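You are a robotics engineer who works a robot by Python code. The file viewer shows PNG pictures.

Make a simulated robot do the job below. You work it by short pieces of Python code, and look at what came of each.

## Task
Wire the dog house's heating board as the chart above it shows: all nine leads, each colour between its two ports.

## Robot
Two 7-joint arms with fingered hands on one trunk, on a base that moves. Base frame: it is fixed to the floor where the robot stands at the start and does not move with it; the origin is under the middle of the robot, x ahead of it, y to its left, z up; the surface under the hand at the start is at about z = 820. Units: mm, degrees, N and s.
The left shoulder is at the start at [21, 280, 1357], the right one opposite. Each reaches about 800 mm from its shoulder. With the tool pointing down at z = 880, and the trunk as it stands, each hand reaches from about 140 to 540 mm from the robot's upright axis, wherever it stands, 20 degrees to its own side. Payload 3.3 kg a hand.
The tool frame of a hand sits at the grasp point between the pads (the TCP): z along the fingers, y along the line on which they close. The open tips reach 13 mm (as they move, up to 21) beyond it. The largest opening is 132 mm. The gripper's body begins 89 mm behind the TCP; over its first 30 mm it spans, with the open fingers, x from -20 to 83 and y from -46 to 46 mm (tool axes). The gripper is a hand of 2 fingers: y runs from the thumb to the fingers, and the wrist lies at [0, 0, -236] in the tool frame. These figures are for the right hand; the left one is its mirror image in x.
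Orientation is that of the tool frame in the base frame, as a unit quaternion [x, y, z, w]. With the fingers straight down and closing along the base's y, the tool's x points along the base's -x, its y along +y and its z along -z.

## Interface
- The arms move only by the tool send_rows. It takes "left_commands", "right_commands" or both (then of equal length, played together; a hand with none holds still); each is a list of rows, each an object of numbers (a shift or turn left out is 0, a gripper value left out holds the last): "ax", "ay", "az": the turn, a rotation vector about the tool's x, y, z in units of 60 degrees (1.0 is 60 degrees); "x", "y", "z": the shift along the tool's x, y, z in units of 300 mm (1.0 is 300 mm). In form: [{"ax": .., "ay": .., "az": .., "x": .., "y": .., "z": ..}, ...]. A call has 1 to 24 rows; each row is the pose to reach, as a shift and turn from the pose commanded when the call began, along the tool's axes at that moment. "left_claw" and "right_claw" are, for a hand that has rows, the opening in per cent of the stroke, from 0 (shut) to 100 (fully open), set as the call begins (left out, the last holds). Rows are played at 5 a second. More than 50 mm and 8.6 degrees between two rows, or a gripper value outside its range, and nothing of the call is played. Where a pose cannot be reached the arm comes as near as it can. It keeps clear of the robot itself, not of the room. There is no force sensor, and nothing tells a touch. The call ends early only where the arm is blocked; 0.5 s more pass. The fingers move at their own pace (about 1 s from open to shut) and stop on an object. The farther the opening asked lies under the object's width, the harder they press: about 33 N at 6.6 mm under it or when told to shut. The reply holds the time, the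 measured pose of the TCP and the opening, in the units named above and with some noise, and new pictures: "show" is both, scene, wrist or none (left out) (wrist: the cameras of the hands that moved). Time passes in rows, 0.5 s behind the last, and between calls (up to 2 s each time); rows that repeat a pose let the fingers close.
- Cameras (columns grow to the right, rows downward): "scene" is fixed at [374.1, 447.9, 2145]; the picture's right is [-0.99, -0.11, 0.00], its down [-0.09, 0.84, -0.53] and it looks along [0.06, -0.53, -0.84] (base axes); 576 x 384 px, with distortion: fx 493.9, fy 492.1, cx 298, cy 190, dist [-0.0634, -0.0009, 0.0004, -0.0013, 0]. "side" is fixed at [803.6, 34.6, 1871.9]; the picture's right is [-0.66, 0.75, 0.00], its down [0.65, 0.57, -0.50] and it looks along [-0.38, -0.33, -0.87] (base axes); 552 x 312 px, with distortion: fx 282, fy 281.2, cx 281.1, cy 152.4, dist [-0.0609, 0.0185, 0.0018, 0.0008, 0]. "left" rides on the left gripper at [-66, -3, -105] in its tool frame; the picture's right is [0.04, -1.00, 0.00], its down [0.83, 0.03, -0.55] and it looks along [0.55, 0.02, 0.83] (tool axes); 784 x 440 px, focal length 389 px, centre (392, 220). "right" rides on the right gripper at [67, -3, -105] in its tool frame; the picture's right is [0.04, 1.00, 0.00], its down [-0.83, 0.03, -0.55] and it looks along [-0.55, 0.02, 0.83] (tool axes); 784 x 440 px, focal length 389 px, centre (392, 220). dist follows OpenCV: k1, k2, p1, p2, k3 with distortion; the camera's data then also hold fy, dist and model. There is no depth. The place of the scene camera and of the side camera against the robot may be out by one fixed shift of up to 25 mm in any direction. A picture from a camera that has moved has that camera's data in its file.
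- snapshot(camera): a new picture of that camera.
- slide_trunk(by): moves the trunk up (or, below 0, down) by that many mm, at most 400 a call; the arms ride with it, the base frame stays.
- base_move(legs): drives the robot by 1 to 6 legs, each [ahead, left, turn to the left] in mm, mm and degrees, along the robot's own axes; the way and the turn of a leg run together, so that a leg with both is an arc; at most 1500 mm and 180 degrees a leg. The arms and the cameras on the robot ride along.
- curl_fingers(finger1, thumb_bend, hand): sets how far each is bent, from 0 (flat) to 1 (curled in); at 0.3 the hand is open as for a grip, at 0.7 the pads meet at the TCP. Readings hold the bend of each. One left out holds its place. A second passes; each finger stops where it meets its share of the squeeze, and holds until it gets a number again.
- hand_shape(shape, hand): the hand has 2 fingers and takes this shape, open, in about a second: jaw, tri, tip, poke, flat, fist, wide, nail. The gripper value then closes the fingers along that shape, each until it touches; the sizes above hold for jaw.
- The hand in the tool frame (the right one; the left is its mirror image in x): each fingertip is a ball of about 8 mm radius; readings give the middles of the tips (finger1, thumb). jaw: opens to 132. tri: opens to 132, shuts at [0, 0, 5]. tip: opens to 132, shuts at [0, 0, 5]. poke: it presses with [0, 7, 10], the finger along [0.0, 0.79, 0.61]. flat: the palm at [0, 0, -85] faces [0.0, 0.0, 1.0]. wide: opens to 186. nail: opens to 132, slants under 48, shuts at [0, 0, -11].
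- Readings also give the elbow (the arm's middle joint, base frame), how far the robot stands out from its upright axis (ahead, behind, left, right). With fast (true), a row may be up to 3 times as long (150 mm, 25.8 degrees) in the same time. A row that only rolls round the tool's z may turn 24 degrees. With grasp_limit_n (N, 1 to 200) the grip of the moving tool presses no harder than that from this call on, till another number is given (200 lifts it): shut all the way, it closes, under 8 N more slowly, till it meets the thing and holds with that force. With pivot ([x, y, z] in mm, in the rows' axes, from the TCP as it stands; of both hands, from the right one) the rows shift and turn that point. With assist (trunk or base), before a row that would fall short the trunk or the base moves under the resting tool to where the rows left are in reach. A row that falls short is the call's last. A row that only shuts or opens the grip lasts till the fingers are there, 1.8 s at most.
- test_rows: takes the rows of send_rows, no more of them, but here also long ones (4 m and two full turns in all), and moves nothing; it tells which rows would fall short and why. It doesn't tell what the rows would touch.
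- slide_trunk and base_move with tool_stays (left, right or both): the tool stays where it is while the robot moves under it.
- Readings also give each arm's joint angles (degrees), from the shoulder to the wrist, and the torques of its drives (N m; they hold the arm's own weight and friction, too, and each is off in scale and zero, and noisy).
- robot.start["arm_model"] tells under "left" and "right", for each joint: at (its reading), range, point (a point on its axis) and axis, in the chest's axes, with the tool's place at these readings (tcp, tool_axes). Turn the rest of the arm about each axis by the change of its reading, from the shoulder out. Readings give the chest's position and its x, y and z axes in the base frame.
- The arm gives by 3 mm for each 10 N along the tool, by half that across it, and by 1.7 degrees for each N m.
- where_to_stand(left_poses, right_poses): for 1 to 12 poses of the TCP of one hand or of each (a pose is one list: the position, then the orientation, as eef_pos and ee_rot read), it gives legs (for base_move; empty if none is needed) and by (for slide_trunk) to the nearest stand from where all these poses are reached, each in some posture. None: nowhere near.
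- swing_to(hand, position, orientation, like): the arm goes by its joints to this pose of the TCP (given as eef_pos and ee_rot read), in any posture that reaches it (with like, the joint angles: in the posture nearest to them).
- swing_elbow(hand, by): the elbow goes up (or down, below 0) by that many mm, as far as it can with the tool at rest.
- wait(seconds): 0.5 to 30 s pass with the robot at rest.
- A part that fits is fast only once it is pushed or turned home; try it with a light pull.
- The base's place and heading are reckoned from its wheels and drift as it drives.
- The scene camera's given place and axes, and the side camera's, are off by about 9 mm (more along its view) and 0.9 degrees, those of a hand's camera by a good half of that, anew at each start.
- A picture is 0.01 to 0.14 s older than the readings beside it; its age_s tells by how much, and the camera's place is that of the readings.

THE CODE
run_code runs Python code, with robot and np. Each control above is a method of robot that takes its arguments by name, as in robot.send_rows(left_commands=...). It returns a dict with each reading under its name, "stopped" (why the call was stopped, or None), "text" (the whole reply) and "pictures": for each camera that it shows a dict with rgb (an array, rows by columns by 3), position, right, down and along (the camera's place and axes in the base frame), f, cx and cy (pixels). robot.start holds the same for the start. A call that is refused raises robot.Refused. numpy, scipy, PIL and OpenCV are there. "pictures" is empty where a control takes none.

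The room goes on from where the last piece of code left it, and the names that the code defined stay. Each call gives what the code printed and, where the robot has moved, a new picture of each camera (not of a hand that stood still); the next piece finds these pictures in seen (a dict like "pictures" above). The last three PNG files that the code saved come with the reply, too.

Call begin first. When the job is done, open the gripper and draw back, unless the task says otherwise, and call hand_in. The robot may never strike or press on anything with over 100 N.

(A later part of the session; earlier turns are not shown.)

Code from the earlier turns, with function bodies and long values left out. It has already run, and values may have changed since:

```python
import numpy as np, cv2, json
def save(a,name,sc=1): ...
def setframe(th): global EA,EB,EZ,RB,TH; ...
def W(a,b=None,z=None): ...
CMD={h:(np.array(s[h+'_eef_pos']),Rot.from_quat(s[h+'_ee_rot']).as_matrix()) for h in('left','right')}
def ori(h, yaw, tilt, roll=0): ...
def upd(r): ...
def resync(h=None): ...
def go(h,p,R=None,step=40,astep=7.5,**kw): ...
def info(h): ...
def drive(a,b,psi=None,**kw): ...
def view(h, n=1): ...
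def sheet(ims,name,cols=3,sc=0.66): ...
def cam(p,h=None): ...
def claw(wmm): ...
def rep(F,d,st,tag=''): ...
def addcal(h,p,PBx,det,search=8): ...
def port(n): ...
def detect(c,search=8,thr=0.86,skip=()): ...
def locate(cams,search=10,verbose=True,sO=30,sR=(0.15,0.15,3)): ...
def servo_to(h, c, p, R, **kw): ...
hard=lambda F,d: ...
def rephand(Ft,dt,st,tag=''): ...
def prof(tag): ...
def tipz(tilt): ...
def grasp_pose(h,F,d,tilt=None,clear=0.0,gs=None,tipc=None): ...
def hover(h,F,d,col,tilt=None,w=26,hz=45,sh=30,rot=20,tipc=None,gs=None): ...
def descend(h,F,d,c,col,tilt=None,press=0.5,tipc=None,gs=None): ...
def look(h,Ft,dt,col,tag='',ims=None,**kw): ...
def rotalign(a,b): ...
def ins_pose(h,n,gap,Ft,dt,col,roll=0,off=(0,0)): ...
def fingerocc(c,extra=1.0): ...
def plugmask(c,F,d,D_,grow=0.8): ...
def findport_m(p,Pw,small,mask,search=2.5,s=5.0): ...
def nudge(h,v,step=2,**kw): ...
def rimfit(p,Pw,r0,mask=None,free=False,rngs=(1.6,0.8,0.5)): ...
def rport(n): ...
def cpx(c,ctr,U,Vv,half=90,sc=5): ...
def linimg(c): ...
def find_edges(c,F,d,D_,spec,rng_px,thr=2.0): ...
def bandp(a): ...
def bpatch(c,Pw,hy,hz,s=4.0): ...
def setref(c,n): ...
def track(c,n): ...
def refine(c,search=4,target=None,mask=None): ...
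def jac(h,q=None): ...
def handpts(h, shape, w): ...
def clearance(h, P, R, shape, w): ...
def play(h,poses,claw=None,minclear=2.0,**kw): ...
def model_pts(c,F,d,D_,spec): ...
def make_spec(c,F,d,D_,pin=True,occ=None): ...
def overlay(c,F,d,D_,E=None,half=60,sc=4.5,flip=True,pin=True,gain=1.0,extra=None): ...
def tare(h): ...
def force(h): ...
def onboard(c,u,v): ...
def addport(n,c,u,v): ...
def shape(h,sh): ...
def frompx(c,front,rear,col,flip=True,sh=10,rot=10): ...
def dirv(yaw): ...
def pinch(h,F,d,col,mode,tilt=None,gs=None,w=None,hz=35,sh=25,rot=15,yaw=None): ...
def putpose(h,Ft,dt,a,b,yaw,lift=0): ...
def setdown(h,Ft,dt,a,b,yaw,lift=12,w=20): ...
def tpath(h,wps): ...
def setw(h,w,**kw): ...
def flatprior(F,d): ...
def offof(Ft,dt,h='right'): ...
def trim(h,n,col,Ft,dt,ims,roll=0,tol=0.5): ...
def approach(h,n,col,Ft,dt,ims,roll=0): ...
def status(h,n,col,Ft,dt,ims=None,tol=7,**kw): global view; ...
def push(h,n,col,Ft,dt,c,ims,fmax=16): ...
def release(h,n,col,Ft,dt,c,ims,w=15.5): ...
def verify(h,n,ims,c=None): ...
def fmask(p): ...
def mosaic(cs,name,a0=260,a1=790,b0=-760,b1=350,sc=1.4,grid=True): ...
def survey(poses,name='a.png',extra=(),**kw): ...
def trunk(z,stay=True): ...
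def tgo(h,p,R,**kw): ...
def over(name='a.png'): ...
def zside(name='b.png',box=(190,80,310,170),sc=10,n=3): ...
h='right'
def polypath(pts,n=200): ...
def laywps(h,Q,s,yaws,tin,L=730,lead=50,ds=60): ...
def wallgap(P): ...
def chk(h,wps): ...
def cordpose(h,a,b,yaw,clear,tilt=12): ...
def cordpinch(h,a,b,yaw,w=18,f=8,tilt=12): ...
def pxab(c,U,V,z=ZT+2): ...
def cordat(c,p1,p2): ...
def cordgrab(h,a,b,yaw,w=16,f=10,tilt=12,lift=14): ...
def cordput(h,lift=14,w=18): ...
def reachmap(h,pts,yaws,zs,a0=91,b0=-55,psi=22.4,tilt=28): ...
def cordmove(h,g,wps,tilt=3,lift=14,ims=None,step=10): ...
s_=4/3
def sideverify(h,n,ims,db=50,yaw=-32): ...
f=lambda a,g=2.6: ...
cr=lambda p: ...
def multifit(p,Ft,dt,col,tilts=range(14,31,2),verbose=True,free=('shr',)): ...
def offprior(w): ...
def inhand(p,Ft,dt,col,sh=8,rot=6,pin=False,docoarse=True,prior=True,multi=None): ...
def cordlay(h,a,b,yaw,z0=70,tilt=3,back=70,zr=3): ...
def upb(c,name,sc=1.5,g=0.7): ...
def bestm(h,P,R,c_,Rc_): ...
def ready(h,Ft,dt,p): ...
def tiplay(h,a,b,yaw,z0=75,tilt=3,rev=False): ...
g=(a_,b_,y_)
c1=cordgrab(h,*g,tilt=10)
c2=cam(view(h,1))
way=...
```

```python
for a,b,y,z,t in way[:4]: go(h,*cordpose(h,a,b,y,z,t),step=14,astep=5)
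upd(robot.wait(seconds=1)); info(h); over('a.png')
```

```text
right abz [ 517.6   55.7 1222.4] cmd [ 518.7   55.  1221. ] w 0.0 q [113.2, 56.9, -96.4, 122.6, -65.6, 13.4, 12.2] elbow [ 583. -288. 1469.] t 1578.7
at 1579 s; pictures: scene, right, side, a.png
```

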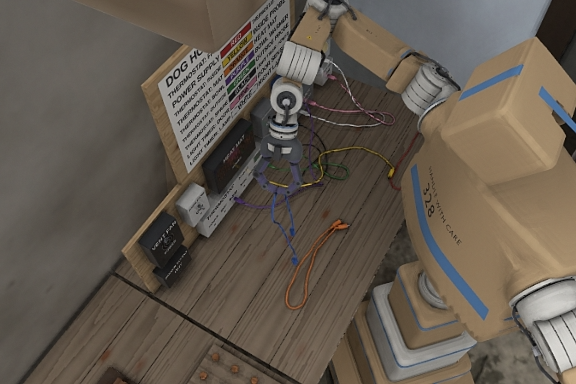

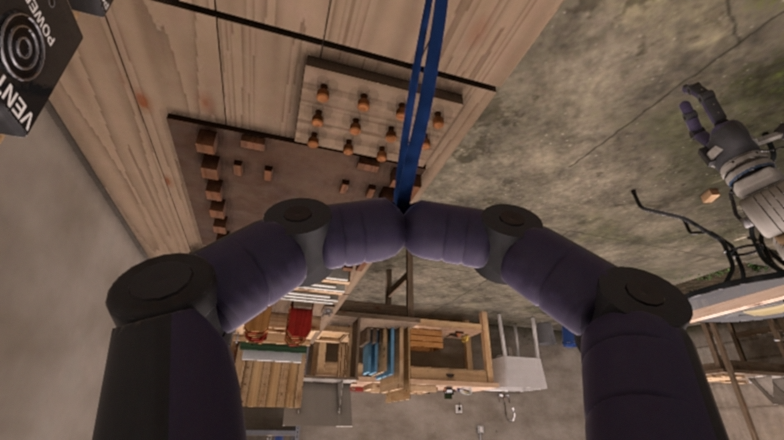

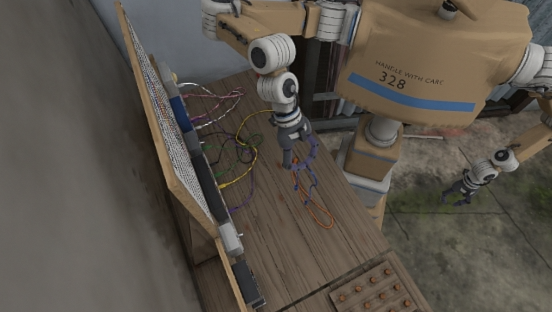

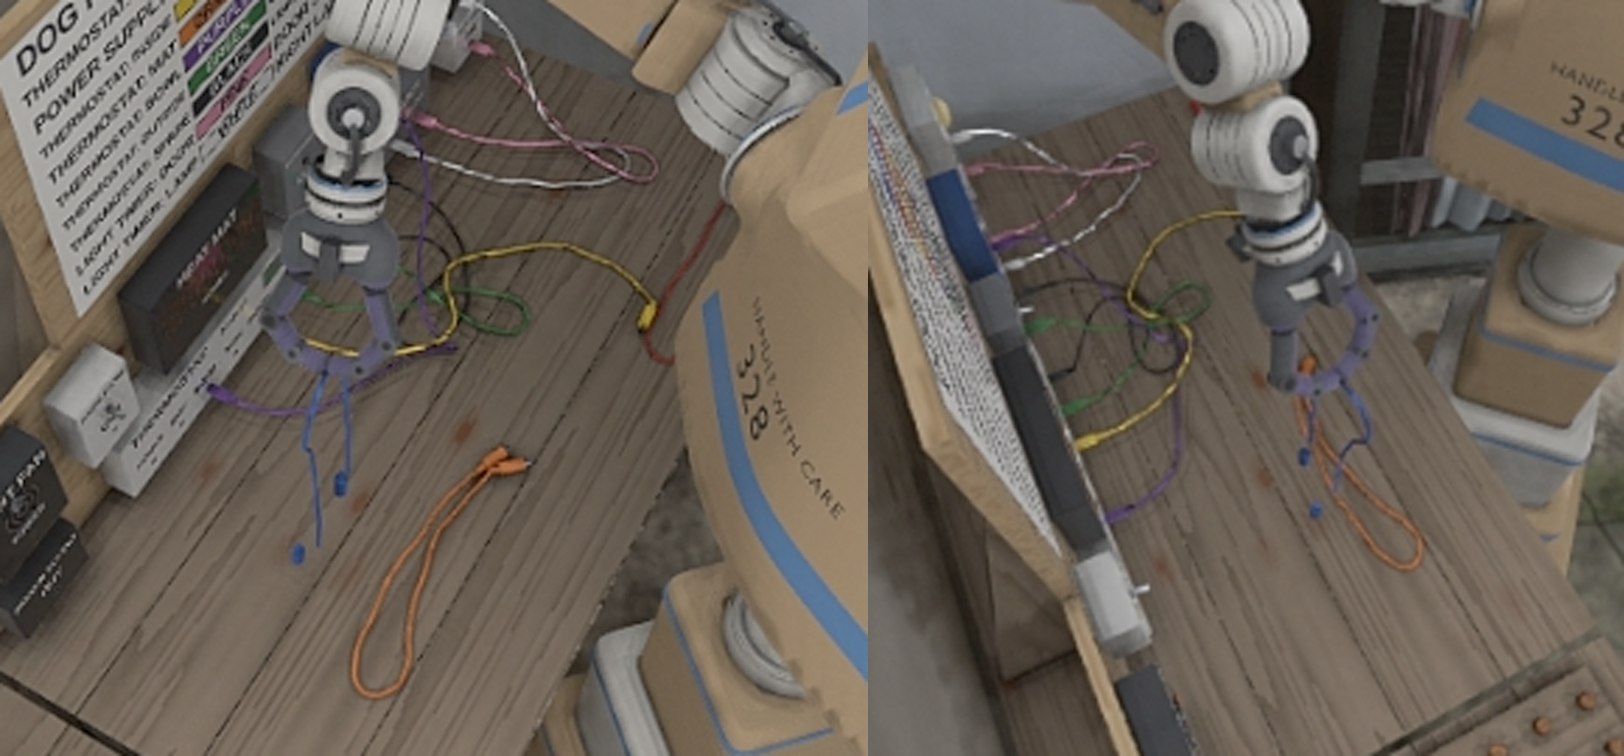

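```python
way=[(620,10,130,415,18),(630,0,140,385,16),(595,15,145,345,16),(560,45,145,290,16),(510,105,140,215,16),(460,175,135,130,16)]
chk(h,[cordpose(h,a,b,y,z,t) for a,b,y,z,t in way])
go(h,*cordpose(h,*way[0]),step=10,astep=4); upd(robot.wait(seconds=2))
for w_ in way[1:]: go(h,*cordpose(h,*w_),step=11,astep=5)
trunk(1310); chk(h,[cordpose(h,415,235,130,50,16),cordpose(h,400,250,130,8,16)]); over('a.png')
```

```text
[ 618.   13. 1235.] e 0.0 m 5 [ 122.   46. -115.   84.  -79.   36.  -47.] elbow [ 568. -241. 1508.] wall 569 784
[ 628.    2. 1205.] e 0.0 m 8 [ 121.   44. -122.   81.  -76.   37.  -59.] elbow [ 569. -228. 1503.] wall 582 791
[ 593.   17. 1165.] e 0.0 m 13 [ 115.   45. -118.   90.  -70.   31.  -54.] elbow [ 576. -224. 1483.] wall 587 801
[ 558.   47. 1110.] e 0.0 m 20 [ 105.   41. -114.   93.  -64.   22.  -46.] elbow [ 582. -200. 1451.] wall 612 821
[ 508.  107. 1035.] e 0.0 m 26 [  91.   30. -110.   88.  -58.   11.  -36.] elbow [ 571. -140. 1396.] wall 667 862
[458. 177. 950.] e 0.0 m 30 [  77.   12. -107.   67.  -53.    5.  -35.] elbow [ 521.  -67. 1326.] wall 725 912
every row is in reach
chest z 1310.9
[413. 237. 870.] e 0.0 m 21 [  79.   -2. -113.   56.  -51.    9.  -23.] elbow [ 473.  -13. 1247.] wall 765 954
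[398. 252. 828.] e 0.0 m 11 [  72.  -11. -115.   37.  -49.   13.  -30.] elbow [ 426.    6. 1212.] wall 771 965
every row is in reach
at 1599 s; pictures: scene, right, left, side, a.png
```

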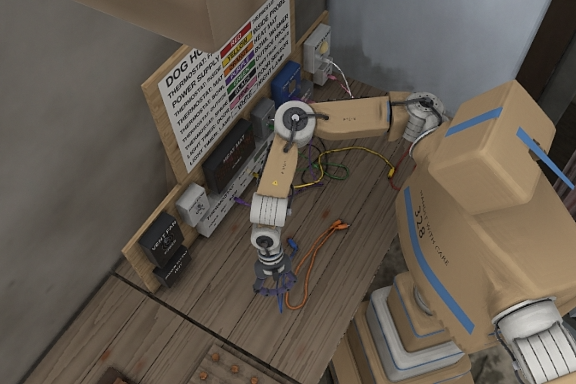

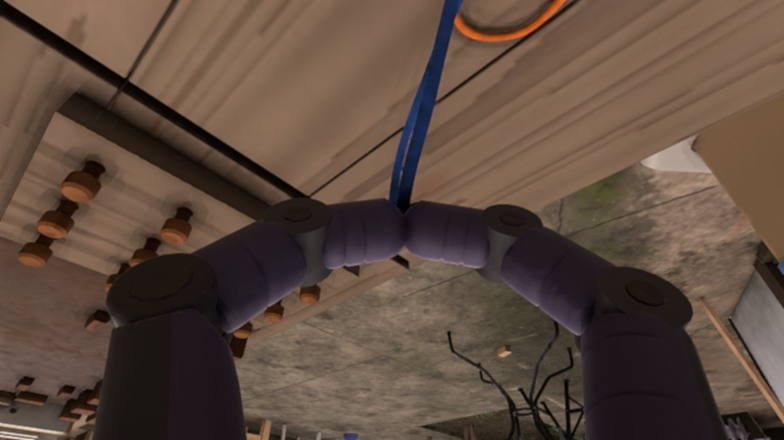

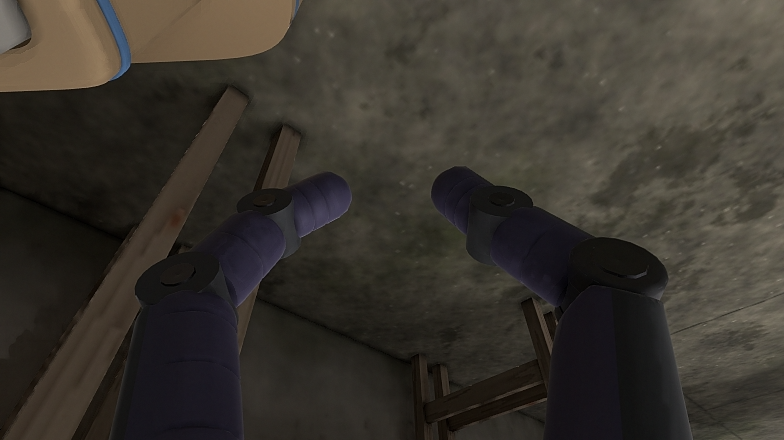

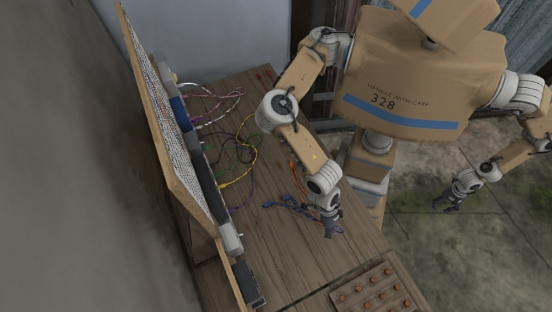

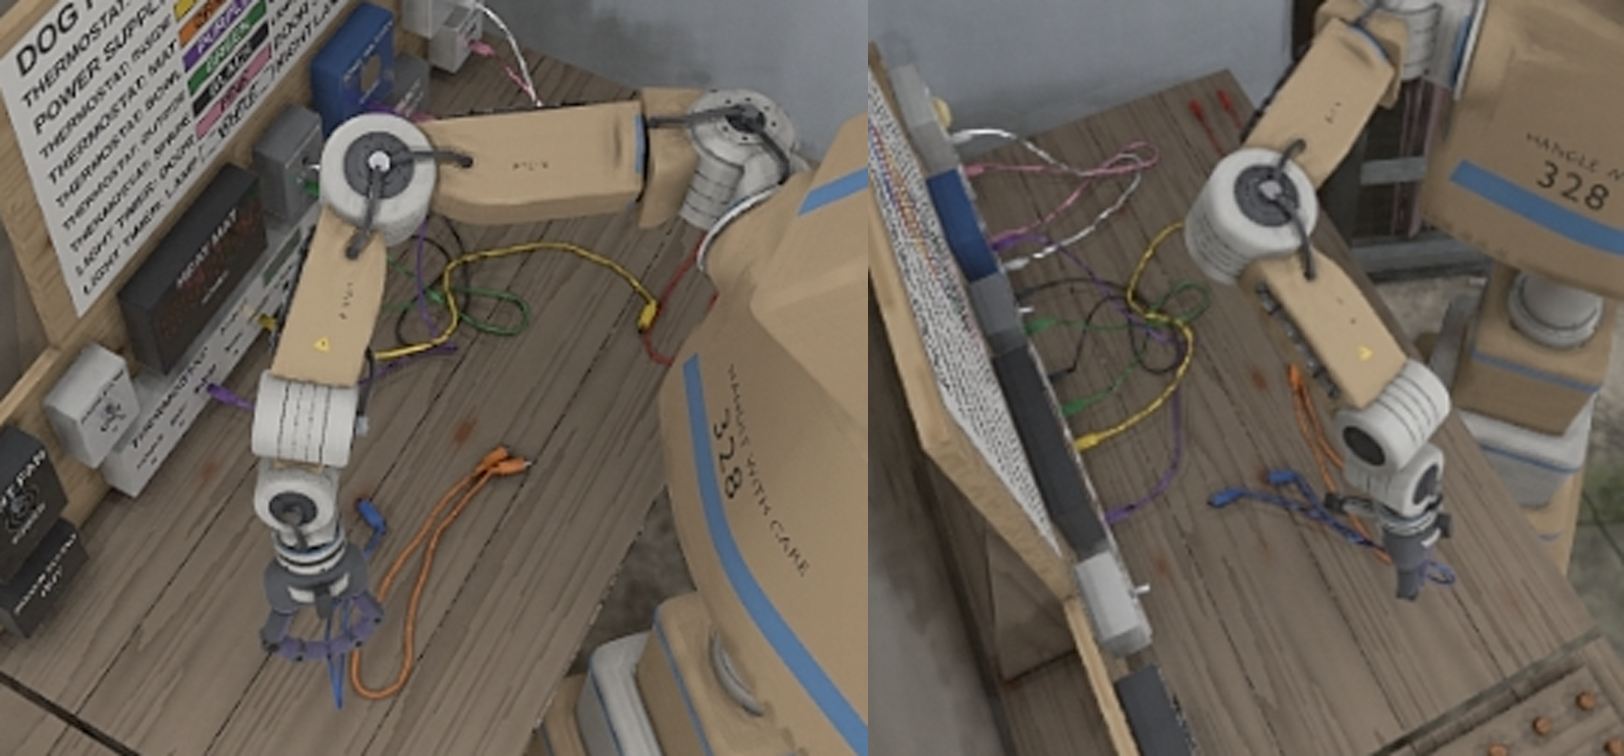

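```python
go(h,*cordpose(h,430,215,130,65,14),step=10); go(h,*cordpose(h,415,232,128,14,12),step=8)
play(h,[CMD[h]]*4,claw=claw(30)); go(h,CMD[h][0]+EZ*70,step=10)
tgo(h,W(500,80,930),ori(h,50,10),step=30); trunk(1370); tgo(h,W(530,10,920),ori(h,5,10),step=30); c=cam(view(h,2)); upb(c,'a.png',1.5,0.85)
```

```text
chest z 1368.9
at 1614 s; pictures: scene, right, left, side, a.png
```

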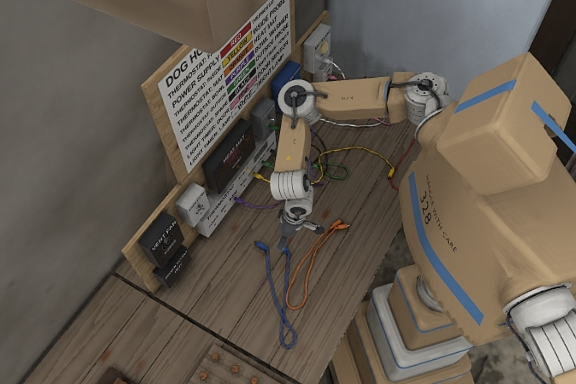

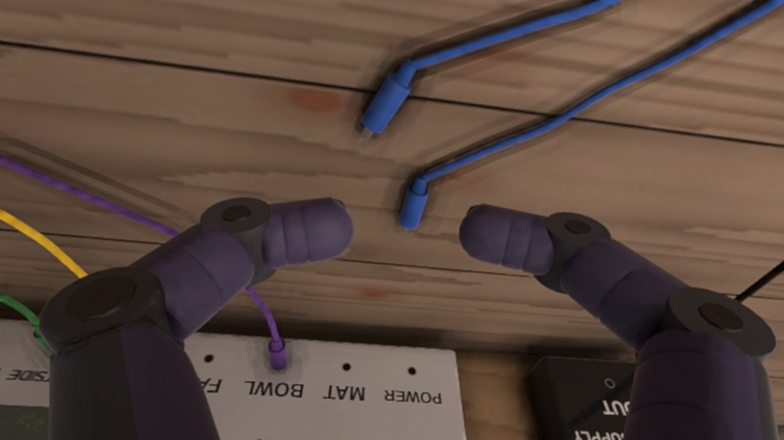

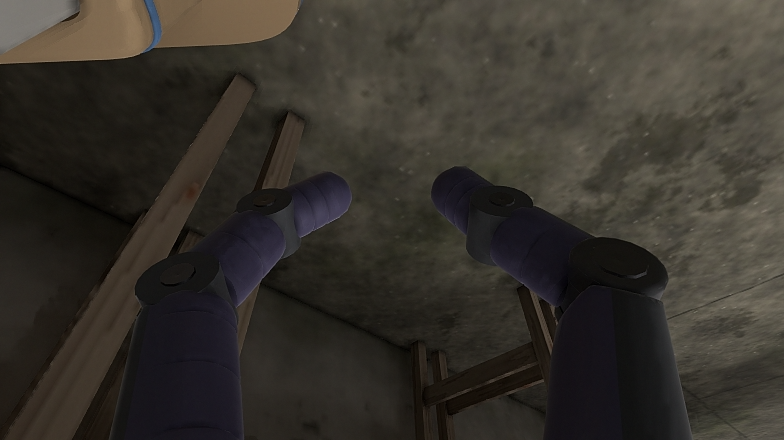

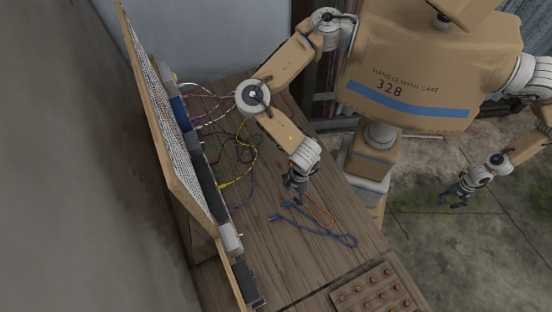

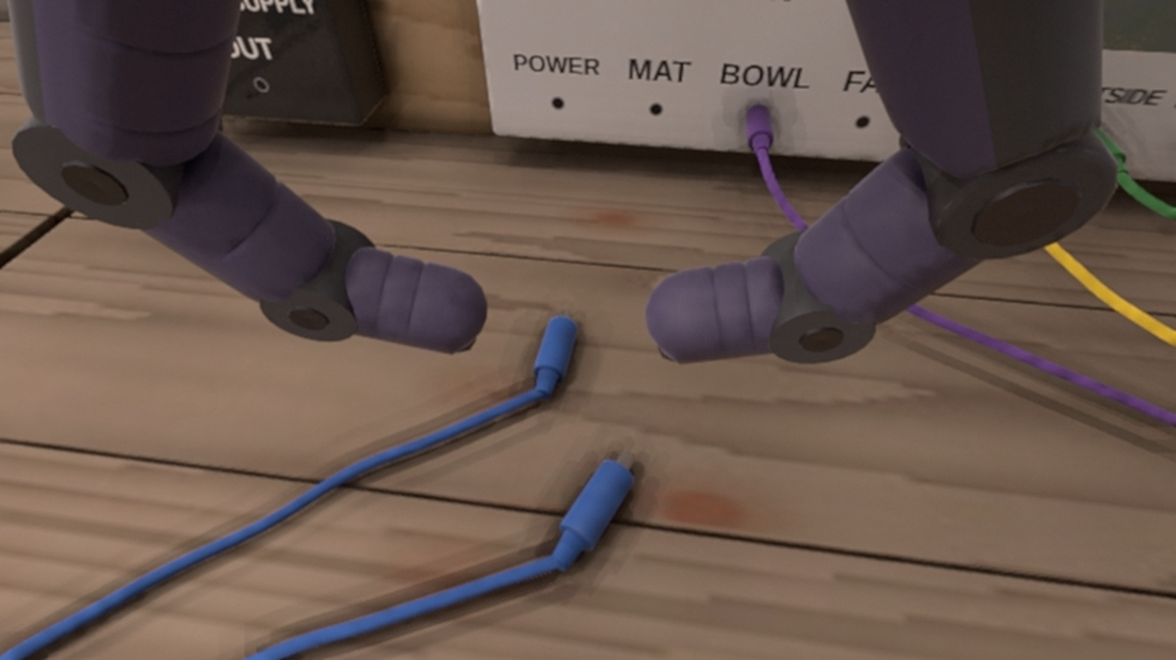

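```python
locate([c],sR=(0.05,0.05,0.3))
F,d=frompx(c,(562*s_,328*s_),(550*s_,366*s_),'blue'); FB2,dB2=frompx(c,(615*s_,472*s_),(578*s_,535*s_),'blue')
Ft,dt,ims=pinch(h,F,d,'blue','nail'); ims=ims[-1:]
for P,R in [(W(615,10,865),ori(h,-8,28)),(W(655,-80,895),ori(h,-5,30)),(W(688,-105,882),ori(h,0,28))]: go(h,P,R,step=22,astep=7)
Ft,dt,p=look(h,Ft,dt,'blue','held',ims)
if ready(h,Ft,dt,p): Ft,dt,c,e=approach(h,'T_FAN','blue',Ft,dt,ims)
sheet(ims,'a.png',4,0.75); info(h)
```

```text
locate [3] shift [-1.3  0.7  2.7] rot [-0.01 -0.    0.04] max res 0.5 O [ 755.8 -268.4  865. ]
blue F [624.2  32.  826.2] yaw -3.0 pitch 0.9 n 94 inl 86 med 0.11
blue F [555.7   1.  826.2] yaw -24.1 pitch 1.1 n 78 inl 74 med 0.16
hover F [621.9  31.1 825.4] yaw -3.1 pitch -0.4 n 82 inl 62 med 0.21
near F [623.1  30.1 825.7] yaw -3.0 pitch -0.5 n 89 inl 70 med 0.14
down: along -0.3 side -0.9 up 3.1 z 828.8 lag -2.3 F [ 0.  1. -5.]
held (w0 9.7) Ft [-17.91  -0.93   3.24] tilt 27.7 side -0.8 gs 22.4 off [2.  0.1 3.7] n 65 inl 39 med 0.31 w 7.6
held Ft [-17.98  -1.33   2.78] tilt 25.0 side -1.8 gs 22.1 off [ 2.  -0.3  4.4] n 63 inl 48 med 0.17 w 6.5
 TIP [-25.8   2.1   1.9] y/p 0.0 0.5 | tilt 24.4 gs 22.1 off 5.0 fit 37/64 w 6.0 | 2 (0.98, 48, 0) res 1.9 lag [-0.1 -2.1 -1.7] F [-1. -0.  3.]
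 TIP [-20.5   1.    0.5] y/p 0.5 -0.0 | tilt 24.5 gs 22.2 off 4.9 fit 38/63 w 6.0 | 2 (0.98, 44, 0) res 3.2 lag [-0.6 -2.8 -2.2] F [-0.  0.  2.]
 TIP [-7.9 -0.1  0.8] y/p -0.3 1.3 | tilt 23.2 gs 22.1 off 4.9 fit 41/66 w 6.0 | 0 (0.97, 23, 3) res 1.0 lag [-0.6 -2.7 -2.3] F [-1.  0.  2.]
 TIP [-6.5  0.4  0.2] y/p 0.2 0.2 | tilt 23.1 gs 22.2 off 4.9 fit 43/68 w 6.0 | 0 (0.95, 25, 3) res 2.6 lag [-0.1 -3.1 -2.4] F [-1. -0.  2.]
 TIP [-3.8 -0.3 -0.7] y/p -0.0 0.4 | tilt 22.8 gs 22.1 off 4.9 fit 47/66 w 6.0 | 0 (0.92, 23, 3) res 1.2 lag [ 0.2 -2.8 -1.5] F [-0.  0.  1.]
 TIP [-2.5  0.3 -0.1] y/p -0.1 0.6 | tilt 22.8 gs 22.1 off 4.9 fit 46/67 w 6.0 | 0 (None, 17, 3) res 2.2 lag [-0.1 -3.3 -1.7] F [-0.  0.  1.]
right abz [ 726.6 -106.1  858.6] cmd [ 726.1 -108.6  858.1] w 6.0 q [72.0, 48.7, -121.2, 77.9, -36.8, -25.1, 72.4] elbow [ 583. -251. 1292.] t 1635.1
at 1635 s; pictures: scene, right, side, a.png
```

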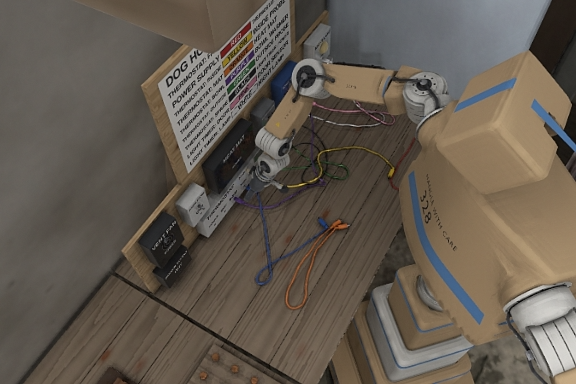

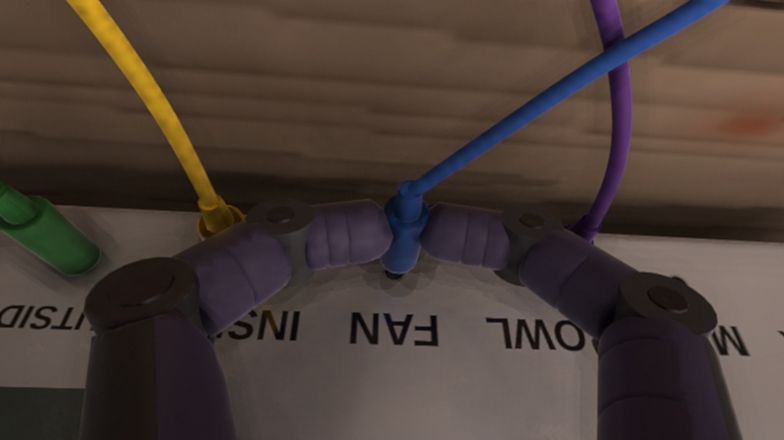

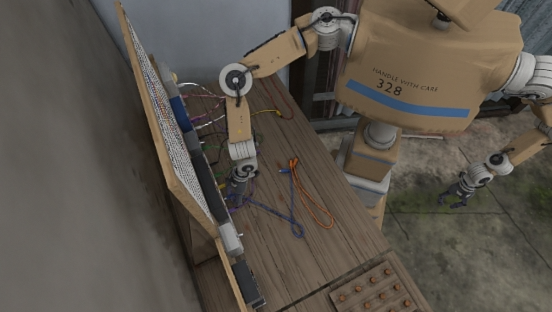

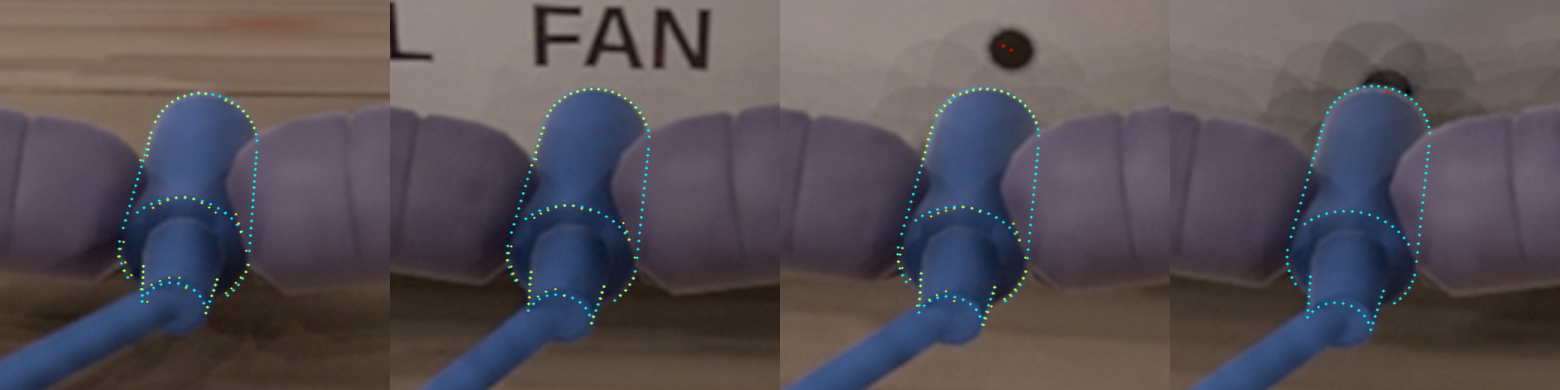

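```python
ims=[]; Ft,dt,c,e,ok=push(h,'T_FAN','blue',Ft,dt,c,ims)
if ok:
    release(h,'T_FAN','blue',Ft,dt,c,ims); go(h,CMD[h][0]+W(-10,0,12)); sideverify(h,'T_FAN',ims,db=-45,yaw=28)
sheet(ims,'a.png',3,0.8); info(h)
```

```text
depth/force -1.7/0 -0.2/0 0.8/2 1.8/3 2.5/4 3.1/5 3.8/8 4.7/9 5.4/11 9.1/9 9.3/11 9.4/14 9.4/16 9.7/19
TIP [ 9.7  0.3 -0.2] y/p -0.0 1.4 | tilt 21.5 gs 21.5 off 5.2 fit 41/65 w 5.8 | 1 (None, None, 3) res 1.7 lag [ 9.1 -3.1 -1.5] F [19.  1.  1.]
seated 9.7 of 9.25
pull TIP [ 9.5  0.2 -0.1] y/p -0.5 1.3 | tilt 22.1 gs 21.8 off 5.3 fit 48/63 w 5.2 | 1 (None, None, 3) res 3.0 lag [-1.3 -3.3 -1.8] F [-2.  1.  1.]
T_FAN blue gap to face 0.19 fit 63 96 ports 1
right abz [ 688.5 -149.5  899.3] cmd [ 688.  -151.4  899.1] w 20.1 q [77.3, 71.1, -125.8, 102.1, -22.5, -29.2, 35.6] elbow [ 564. -354. 1326.] t 1663.4
at 1663 s; pictures: scene, right, side, a.png
```

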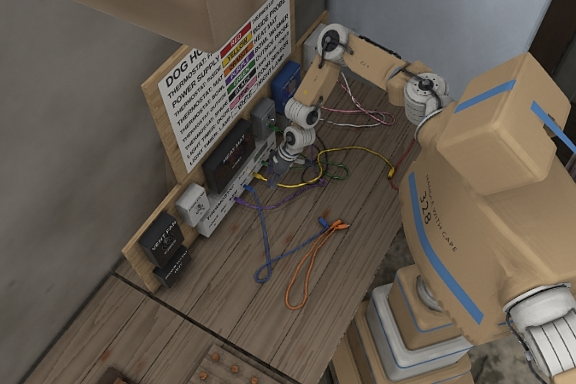

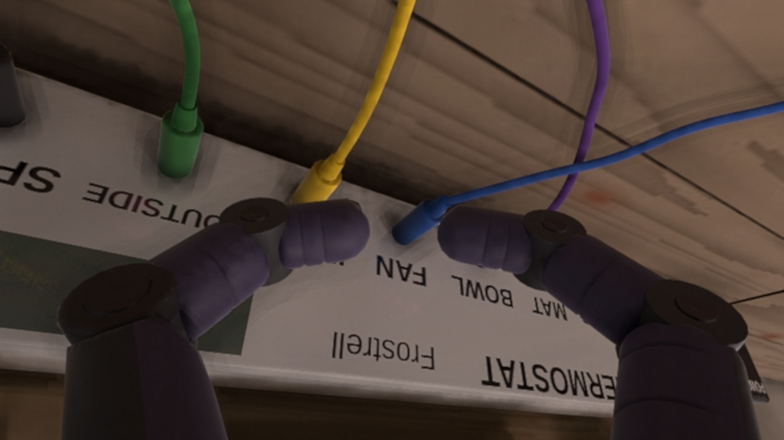

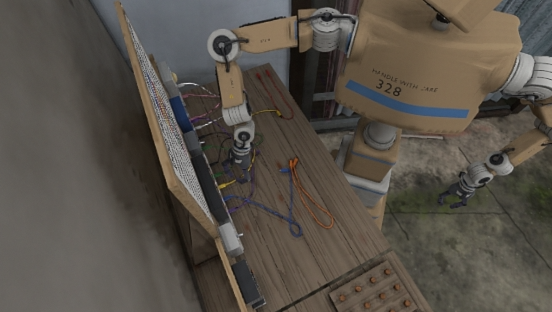

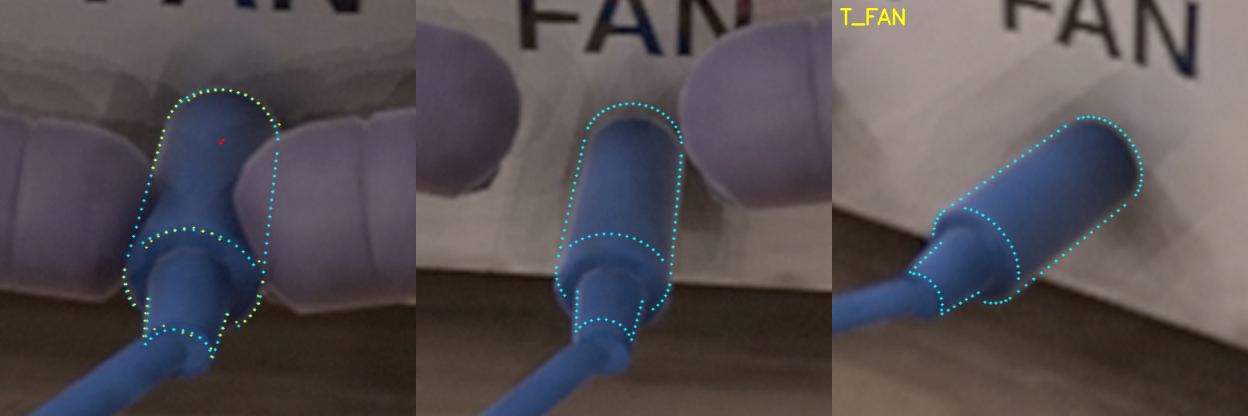

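```python
go(h,W(600,-150,980),ori(h,30,15),step=30); go(h,W(540,-120,1000),ori(h,30,10),step=30); trunk(1420)
drive(20,20,45); drive(20,40,23); info(h)
tgo(h,W(400,-300,950),ori(h,10,5),step=30); tgo(h,W(335,-345,920),ori(h,0,3),step=30); c=cam(view(h,2)); upb(c,'a.png',1.5,0.85); info(h)
```

```text
chest z 1419.5
base [24. 20.] 44.5 [314.0, 299.0, 565.0, 599.0]
base [17. 43.] 23.4 [317.0, 298.0, 570.0, 596.0]
right abz [ 414.8 -180.   999.4] cmd [ 414.8 -180.   999.4] w 20.8 q [82.8, 62.5, -116.9, 127.2, -60.9, -31.8, 73.4] elbow [ 388. -372. 1389.] t 1671.0
right abz [ 335.5 -343.   921.8] cmd [ 335. -345.  920.] w 20.8 q [62.8, 87.3, -124.7, 116.0, -28.5, -25.9, 37.8] elbow [ 284. -462. 1392.] t 1674.6
at 1675 s; pictures: scene, right, left, side, a.png
```

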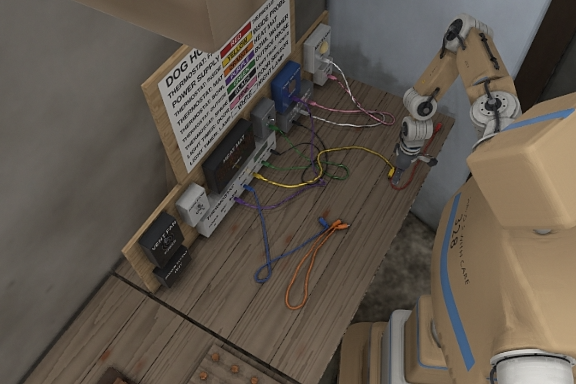

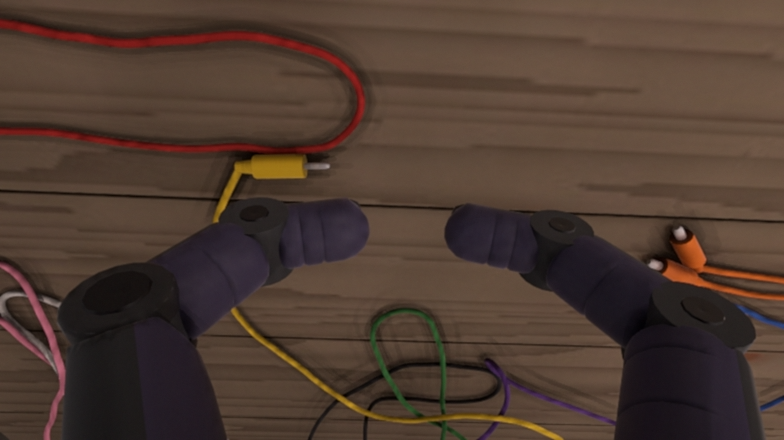

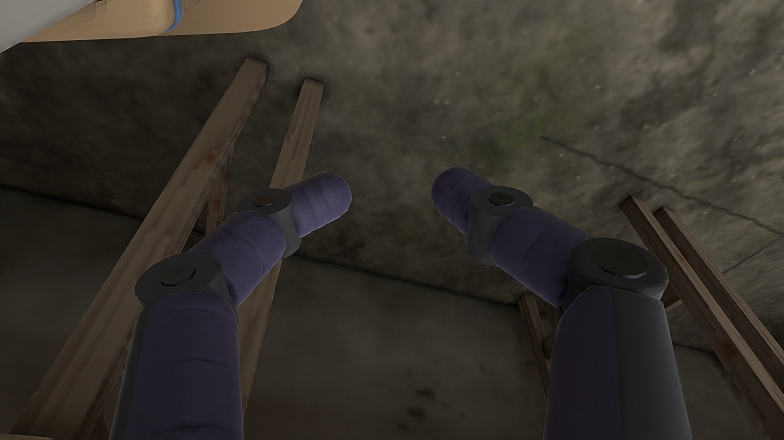

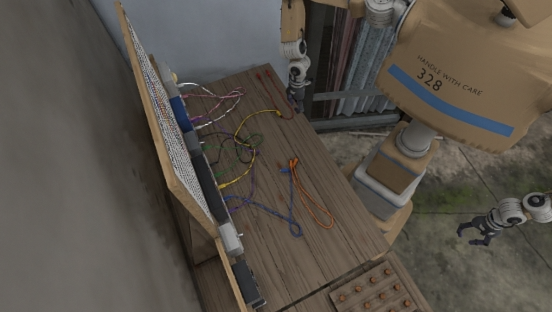

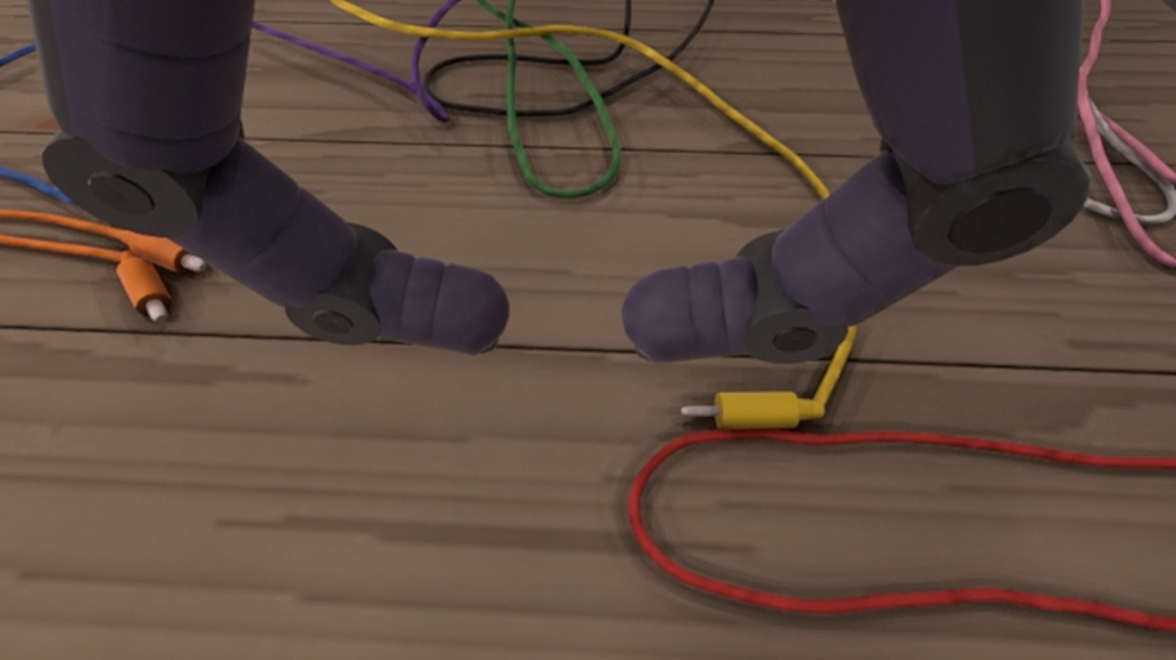

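```python
a_,b_,y_=cordat(c,(634*s_,525*s_),(636*s_,490*s_)); y_=0
way=[(a_+5,-420,0,130,5),(a_+15,-500,0,240,12),(375,-560,0,320,20),(420,-540,0,390,25),(480,-400,10,400,30)]
chk(h,[cordpose(h,a_,b_,0,0,3)]+[cordpose(h,*w_) for w_ in way])
c1=cordgrab(h,a_,b_,0,tilt=3,f=14); go(h,*cordpose(h,a_+2,b_-8,0,50,3),step=10); c2=cam(view(h,1))
save(np.hstack([c1['rgb'][::-1,::-1],c2['rgb'][::-1,::-1]]),'a.png')
```

```text
cord [ 337. -362.] -3
[ 337. -362.  819.] e 0.0 m 29 [  38.   70. -117.   89.  -10.  -16.   35.] elbow [ 310. -420. 1318.] wall 330 390
[ 343. -420.  949.] e 0.0 m 34 [  39.   99. -103.  109.  -22.  -13.   26.] elbow [ 246. -478. 1433.] wall 258 333
[ 354. -500. 1060.] e 0.0 m 25 [ 36. 121. -96. 111. -19.   4.  17.] elbow [ 177. -476. 1524.] wall 242 251
[ 379. -560. 1140.] e 0.0 m 15 [ 37. 131. -93. 103. -17.  19.  12.] elbow [ 143. -463. 1558.] wall 246 191
[ 425. -540. 1211.] e 0.0 m 10 [ 35. 137. -80. 106. -22.  22.  18.] elbow [ 132. -447. 1584.] wall 258 218
[ 485. -399. 1221.] e 0.0 m 15 [ 35. 132. -60. 124. -30.   6.  27.] elbow [ 155. -453. 1575.] wall 259 345
every row is in reach
F [-0.  0.  1.]
at 1683 s; pictures: scene, right, side, a.png
```

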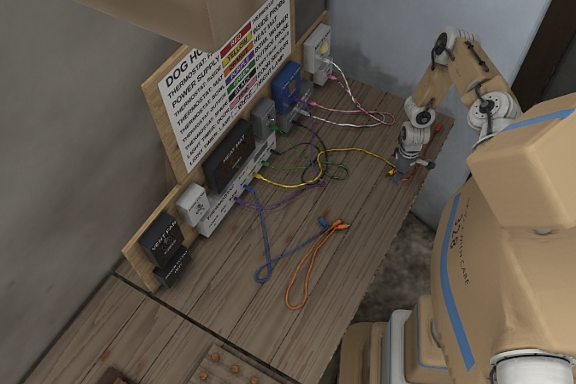

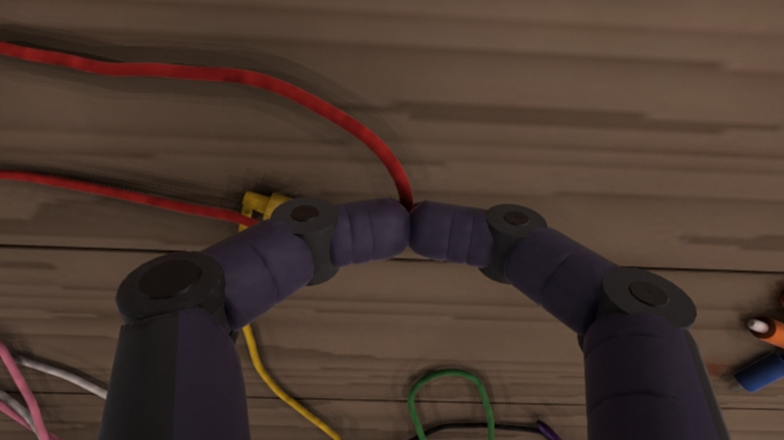

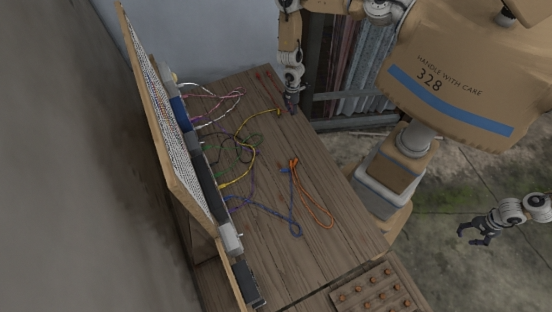

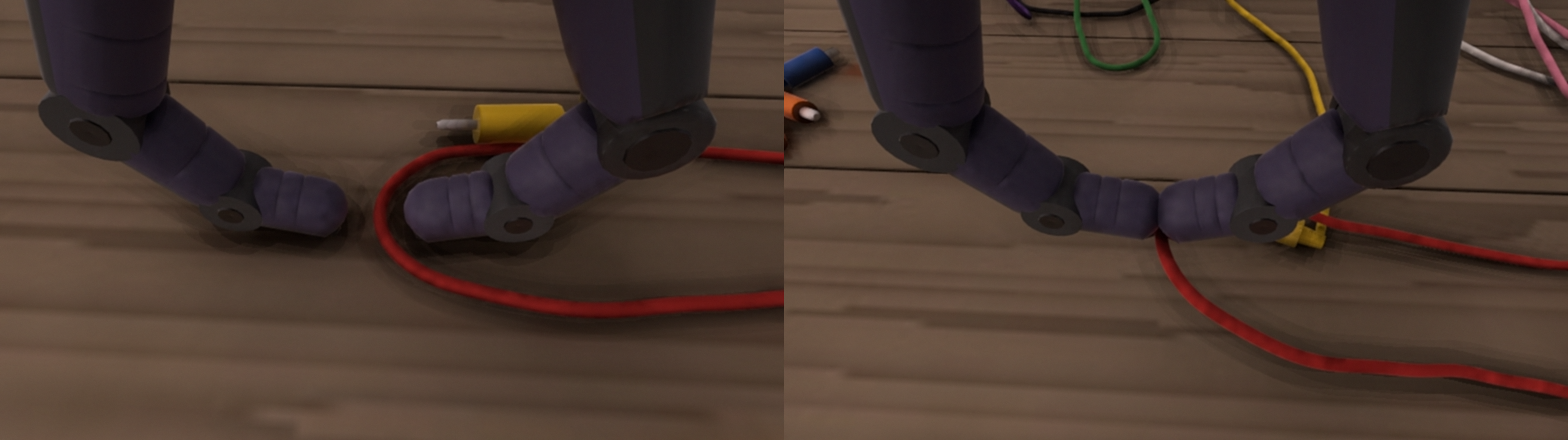

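```python
way=[(345,-372,0,130,5),(355,-435,0,240,12),(375,-520,0,320,20),(410,-540,0,400,25)]
for w_ in way: go(h,*cordpose(h,*w_),step=12,astep=4)
upd(robot.wait(seconds=1)); info(h); over('a.png')
```

```text
right abz [ 413.8 -541.7 1220. ] cmd [ 414.6 -540.  1220.7] w 0.2 q [53.7, 137.2, -74.1, 107.0, -45.5, 19.1, 9.7] elbow [  94. -469. 1542.] t 1693.2
at 1694 s; pictures: scene, right, side, a.png
```

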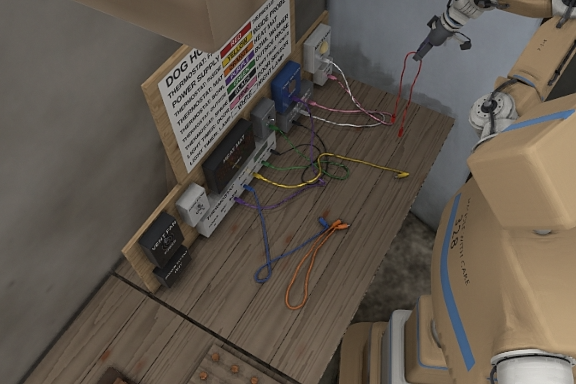

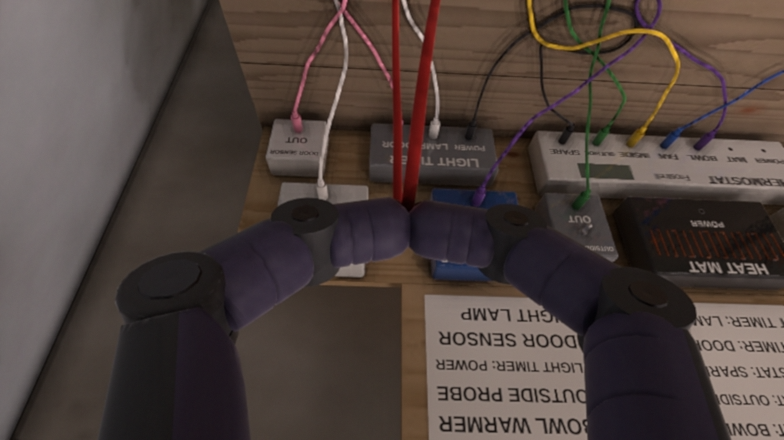

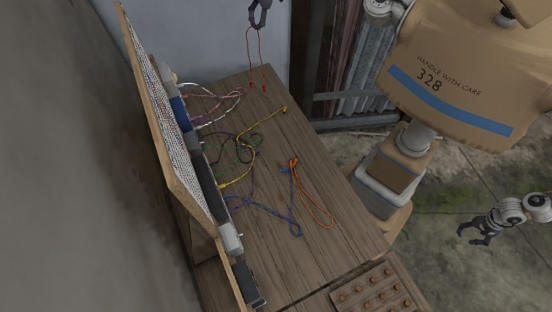

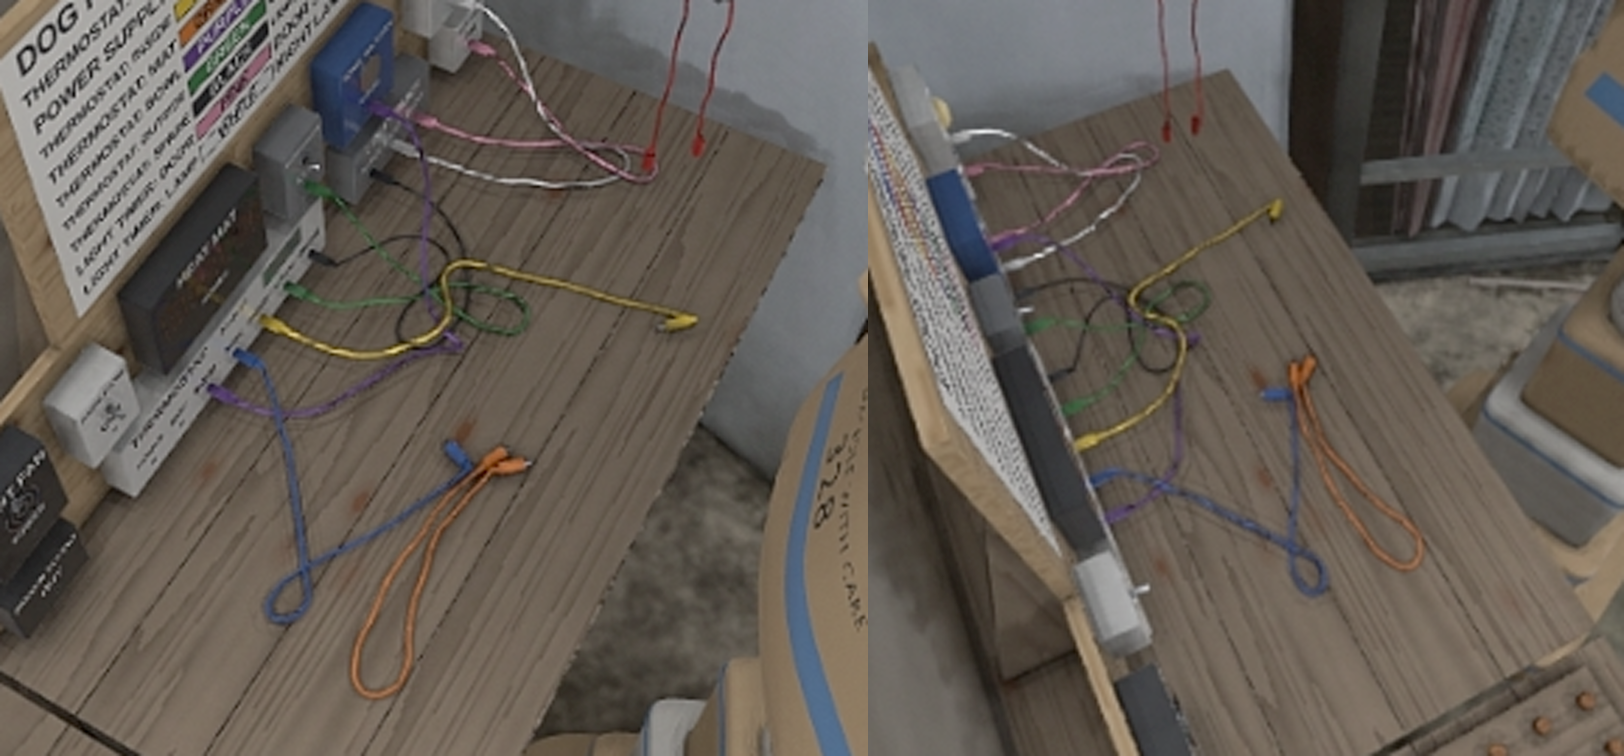

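```python
way=[(470,-430,10,430,28),(510,-250,35,430,32),(520,-40,58,430,30)]
chk(h,[cordpose(h,*w_) for w_ in way])
for w_ in way: go(h,*cordpose(h,*w_),step=14,astep=4)
drive(17,43,55); drive(100,-20,55); info(h)
way=[(640,225,90,410,14),(645,228,90,345,12),(600,230,90,310,12),(540,232,90,275,12),(440,235,90,190,10),(370,238,90,90,8),(345,240,90,14,6)]
chk(h,[cordpose(h,*w_) for w_ in way])
```

```text
[ 475. -429. 1251.] e 0.0 m 17 [ 50. 129. -56. 117. -52.  14.  20.] elbow [ 130. -472. 1539.] wall 234 317
[ 515. -247. 1251.] e 0.0 m 16 [ 35. 109. -26. 127. -58.   8.  24.] elbow [ 228. -471. 1504.] wall 260 454
[ 523.  -35. 1251.] e 0.0 m 14 [-35. 133.  34. 120. -37.  10.  34.] elbow [ 350. -335. 1580.] wall 422 643
every row is in reach
base [17. 44.] 55.3 [459.0, 307.0, 566.0, 554.0]
base [ 99. -23.] 55.0 [461.0, 304.0, 569.0, 553.0]
right abz [ 573.6  175.3 1251.4] cmd [ 573.6  175.3 1251.4] w 0.2 q [-31.9, 135.0, 29.9, 121.5, -33.5, 8.9, 36.2] elbow [ 582. -167. 1590.] t 1710.0
[ 640.  228. 1230.] e 7.1 m 2 [-64. 145.  65.  76. -70.  21.   9.] elbow [ 590.  -57. 1522.] wall 752 985
[ 645.  230. 1165.] e 23.7 m 2 [-64. 145.  49.  83. -51.  20.  16.] elbow [ 593.  -58. 1515.] wall 752 996
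[ 600.  232. 1130.] e 34.3 m 2 [-64. 145.  45.  94. -43.  13.  26.] elbow [ 594.  -59. 1514.] wall 751 987
[ 540.  234. 1095.] e 61.2 m 2 [-64. 145.  41. 106. -35.   4.  33.] elbow [ 595.  -60. 1512.] wall 751 973
[ 440.  237. 1009.] e 163.1 m 2 [-64. 145.  42. 116. -34.   3.  45.] elbow [ 595.  -60. 1512.] wall 751 958
[370. 240. 909.] e 285.5 m 2 [-64. 145.  18. 123.  -1. -10.  29.] elbow [ 600.  -67. 1505.] wall 745 951
[345. 241. 833.] e 340.1 m 2 [-64. 145.  30. 125. -22. -10.  40.] elbow [ 597.  -62. 1508.] wall 748 954
right hand would fall short: row 2, 3, 4, 5, 6, 7 (row 2: joint 1, 2 at its end (1 is at the shoulder); short by 55.0 mm and 2.0 degrees; another posture of the arm reaches the last pose; with assist the robot looks for a place from which the rows are in reach)
at 1710 s; pictures: scene, right, left, side
```

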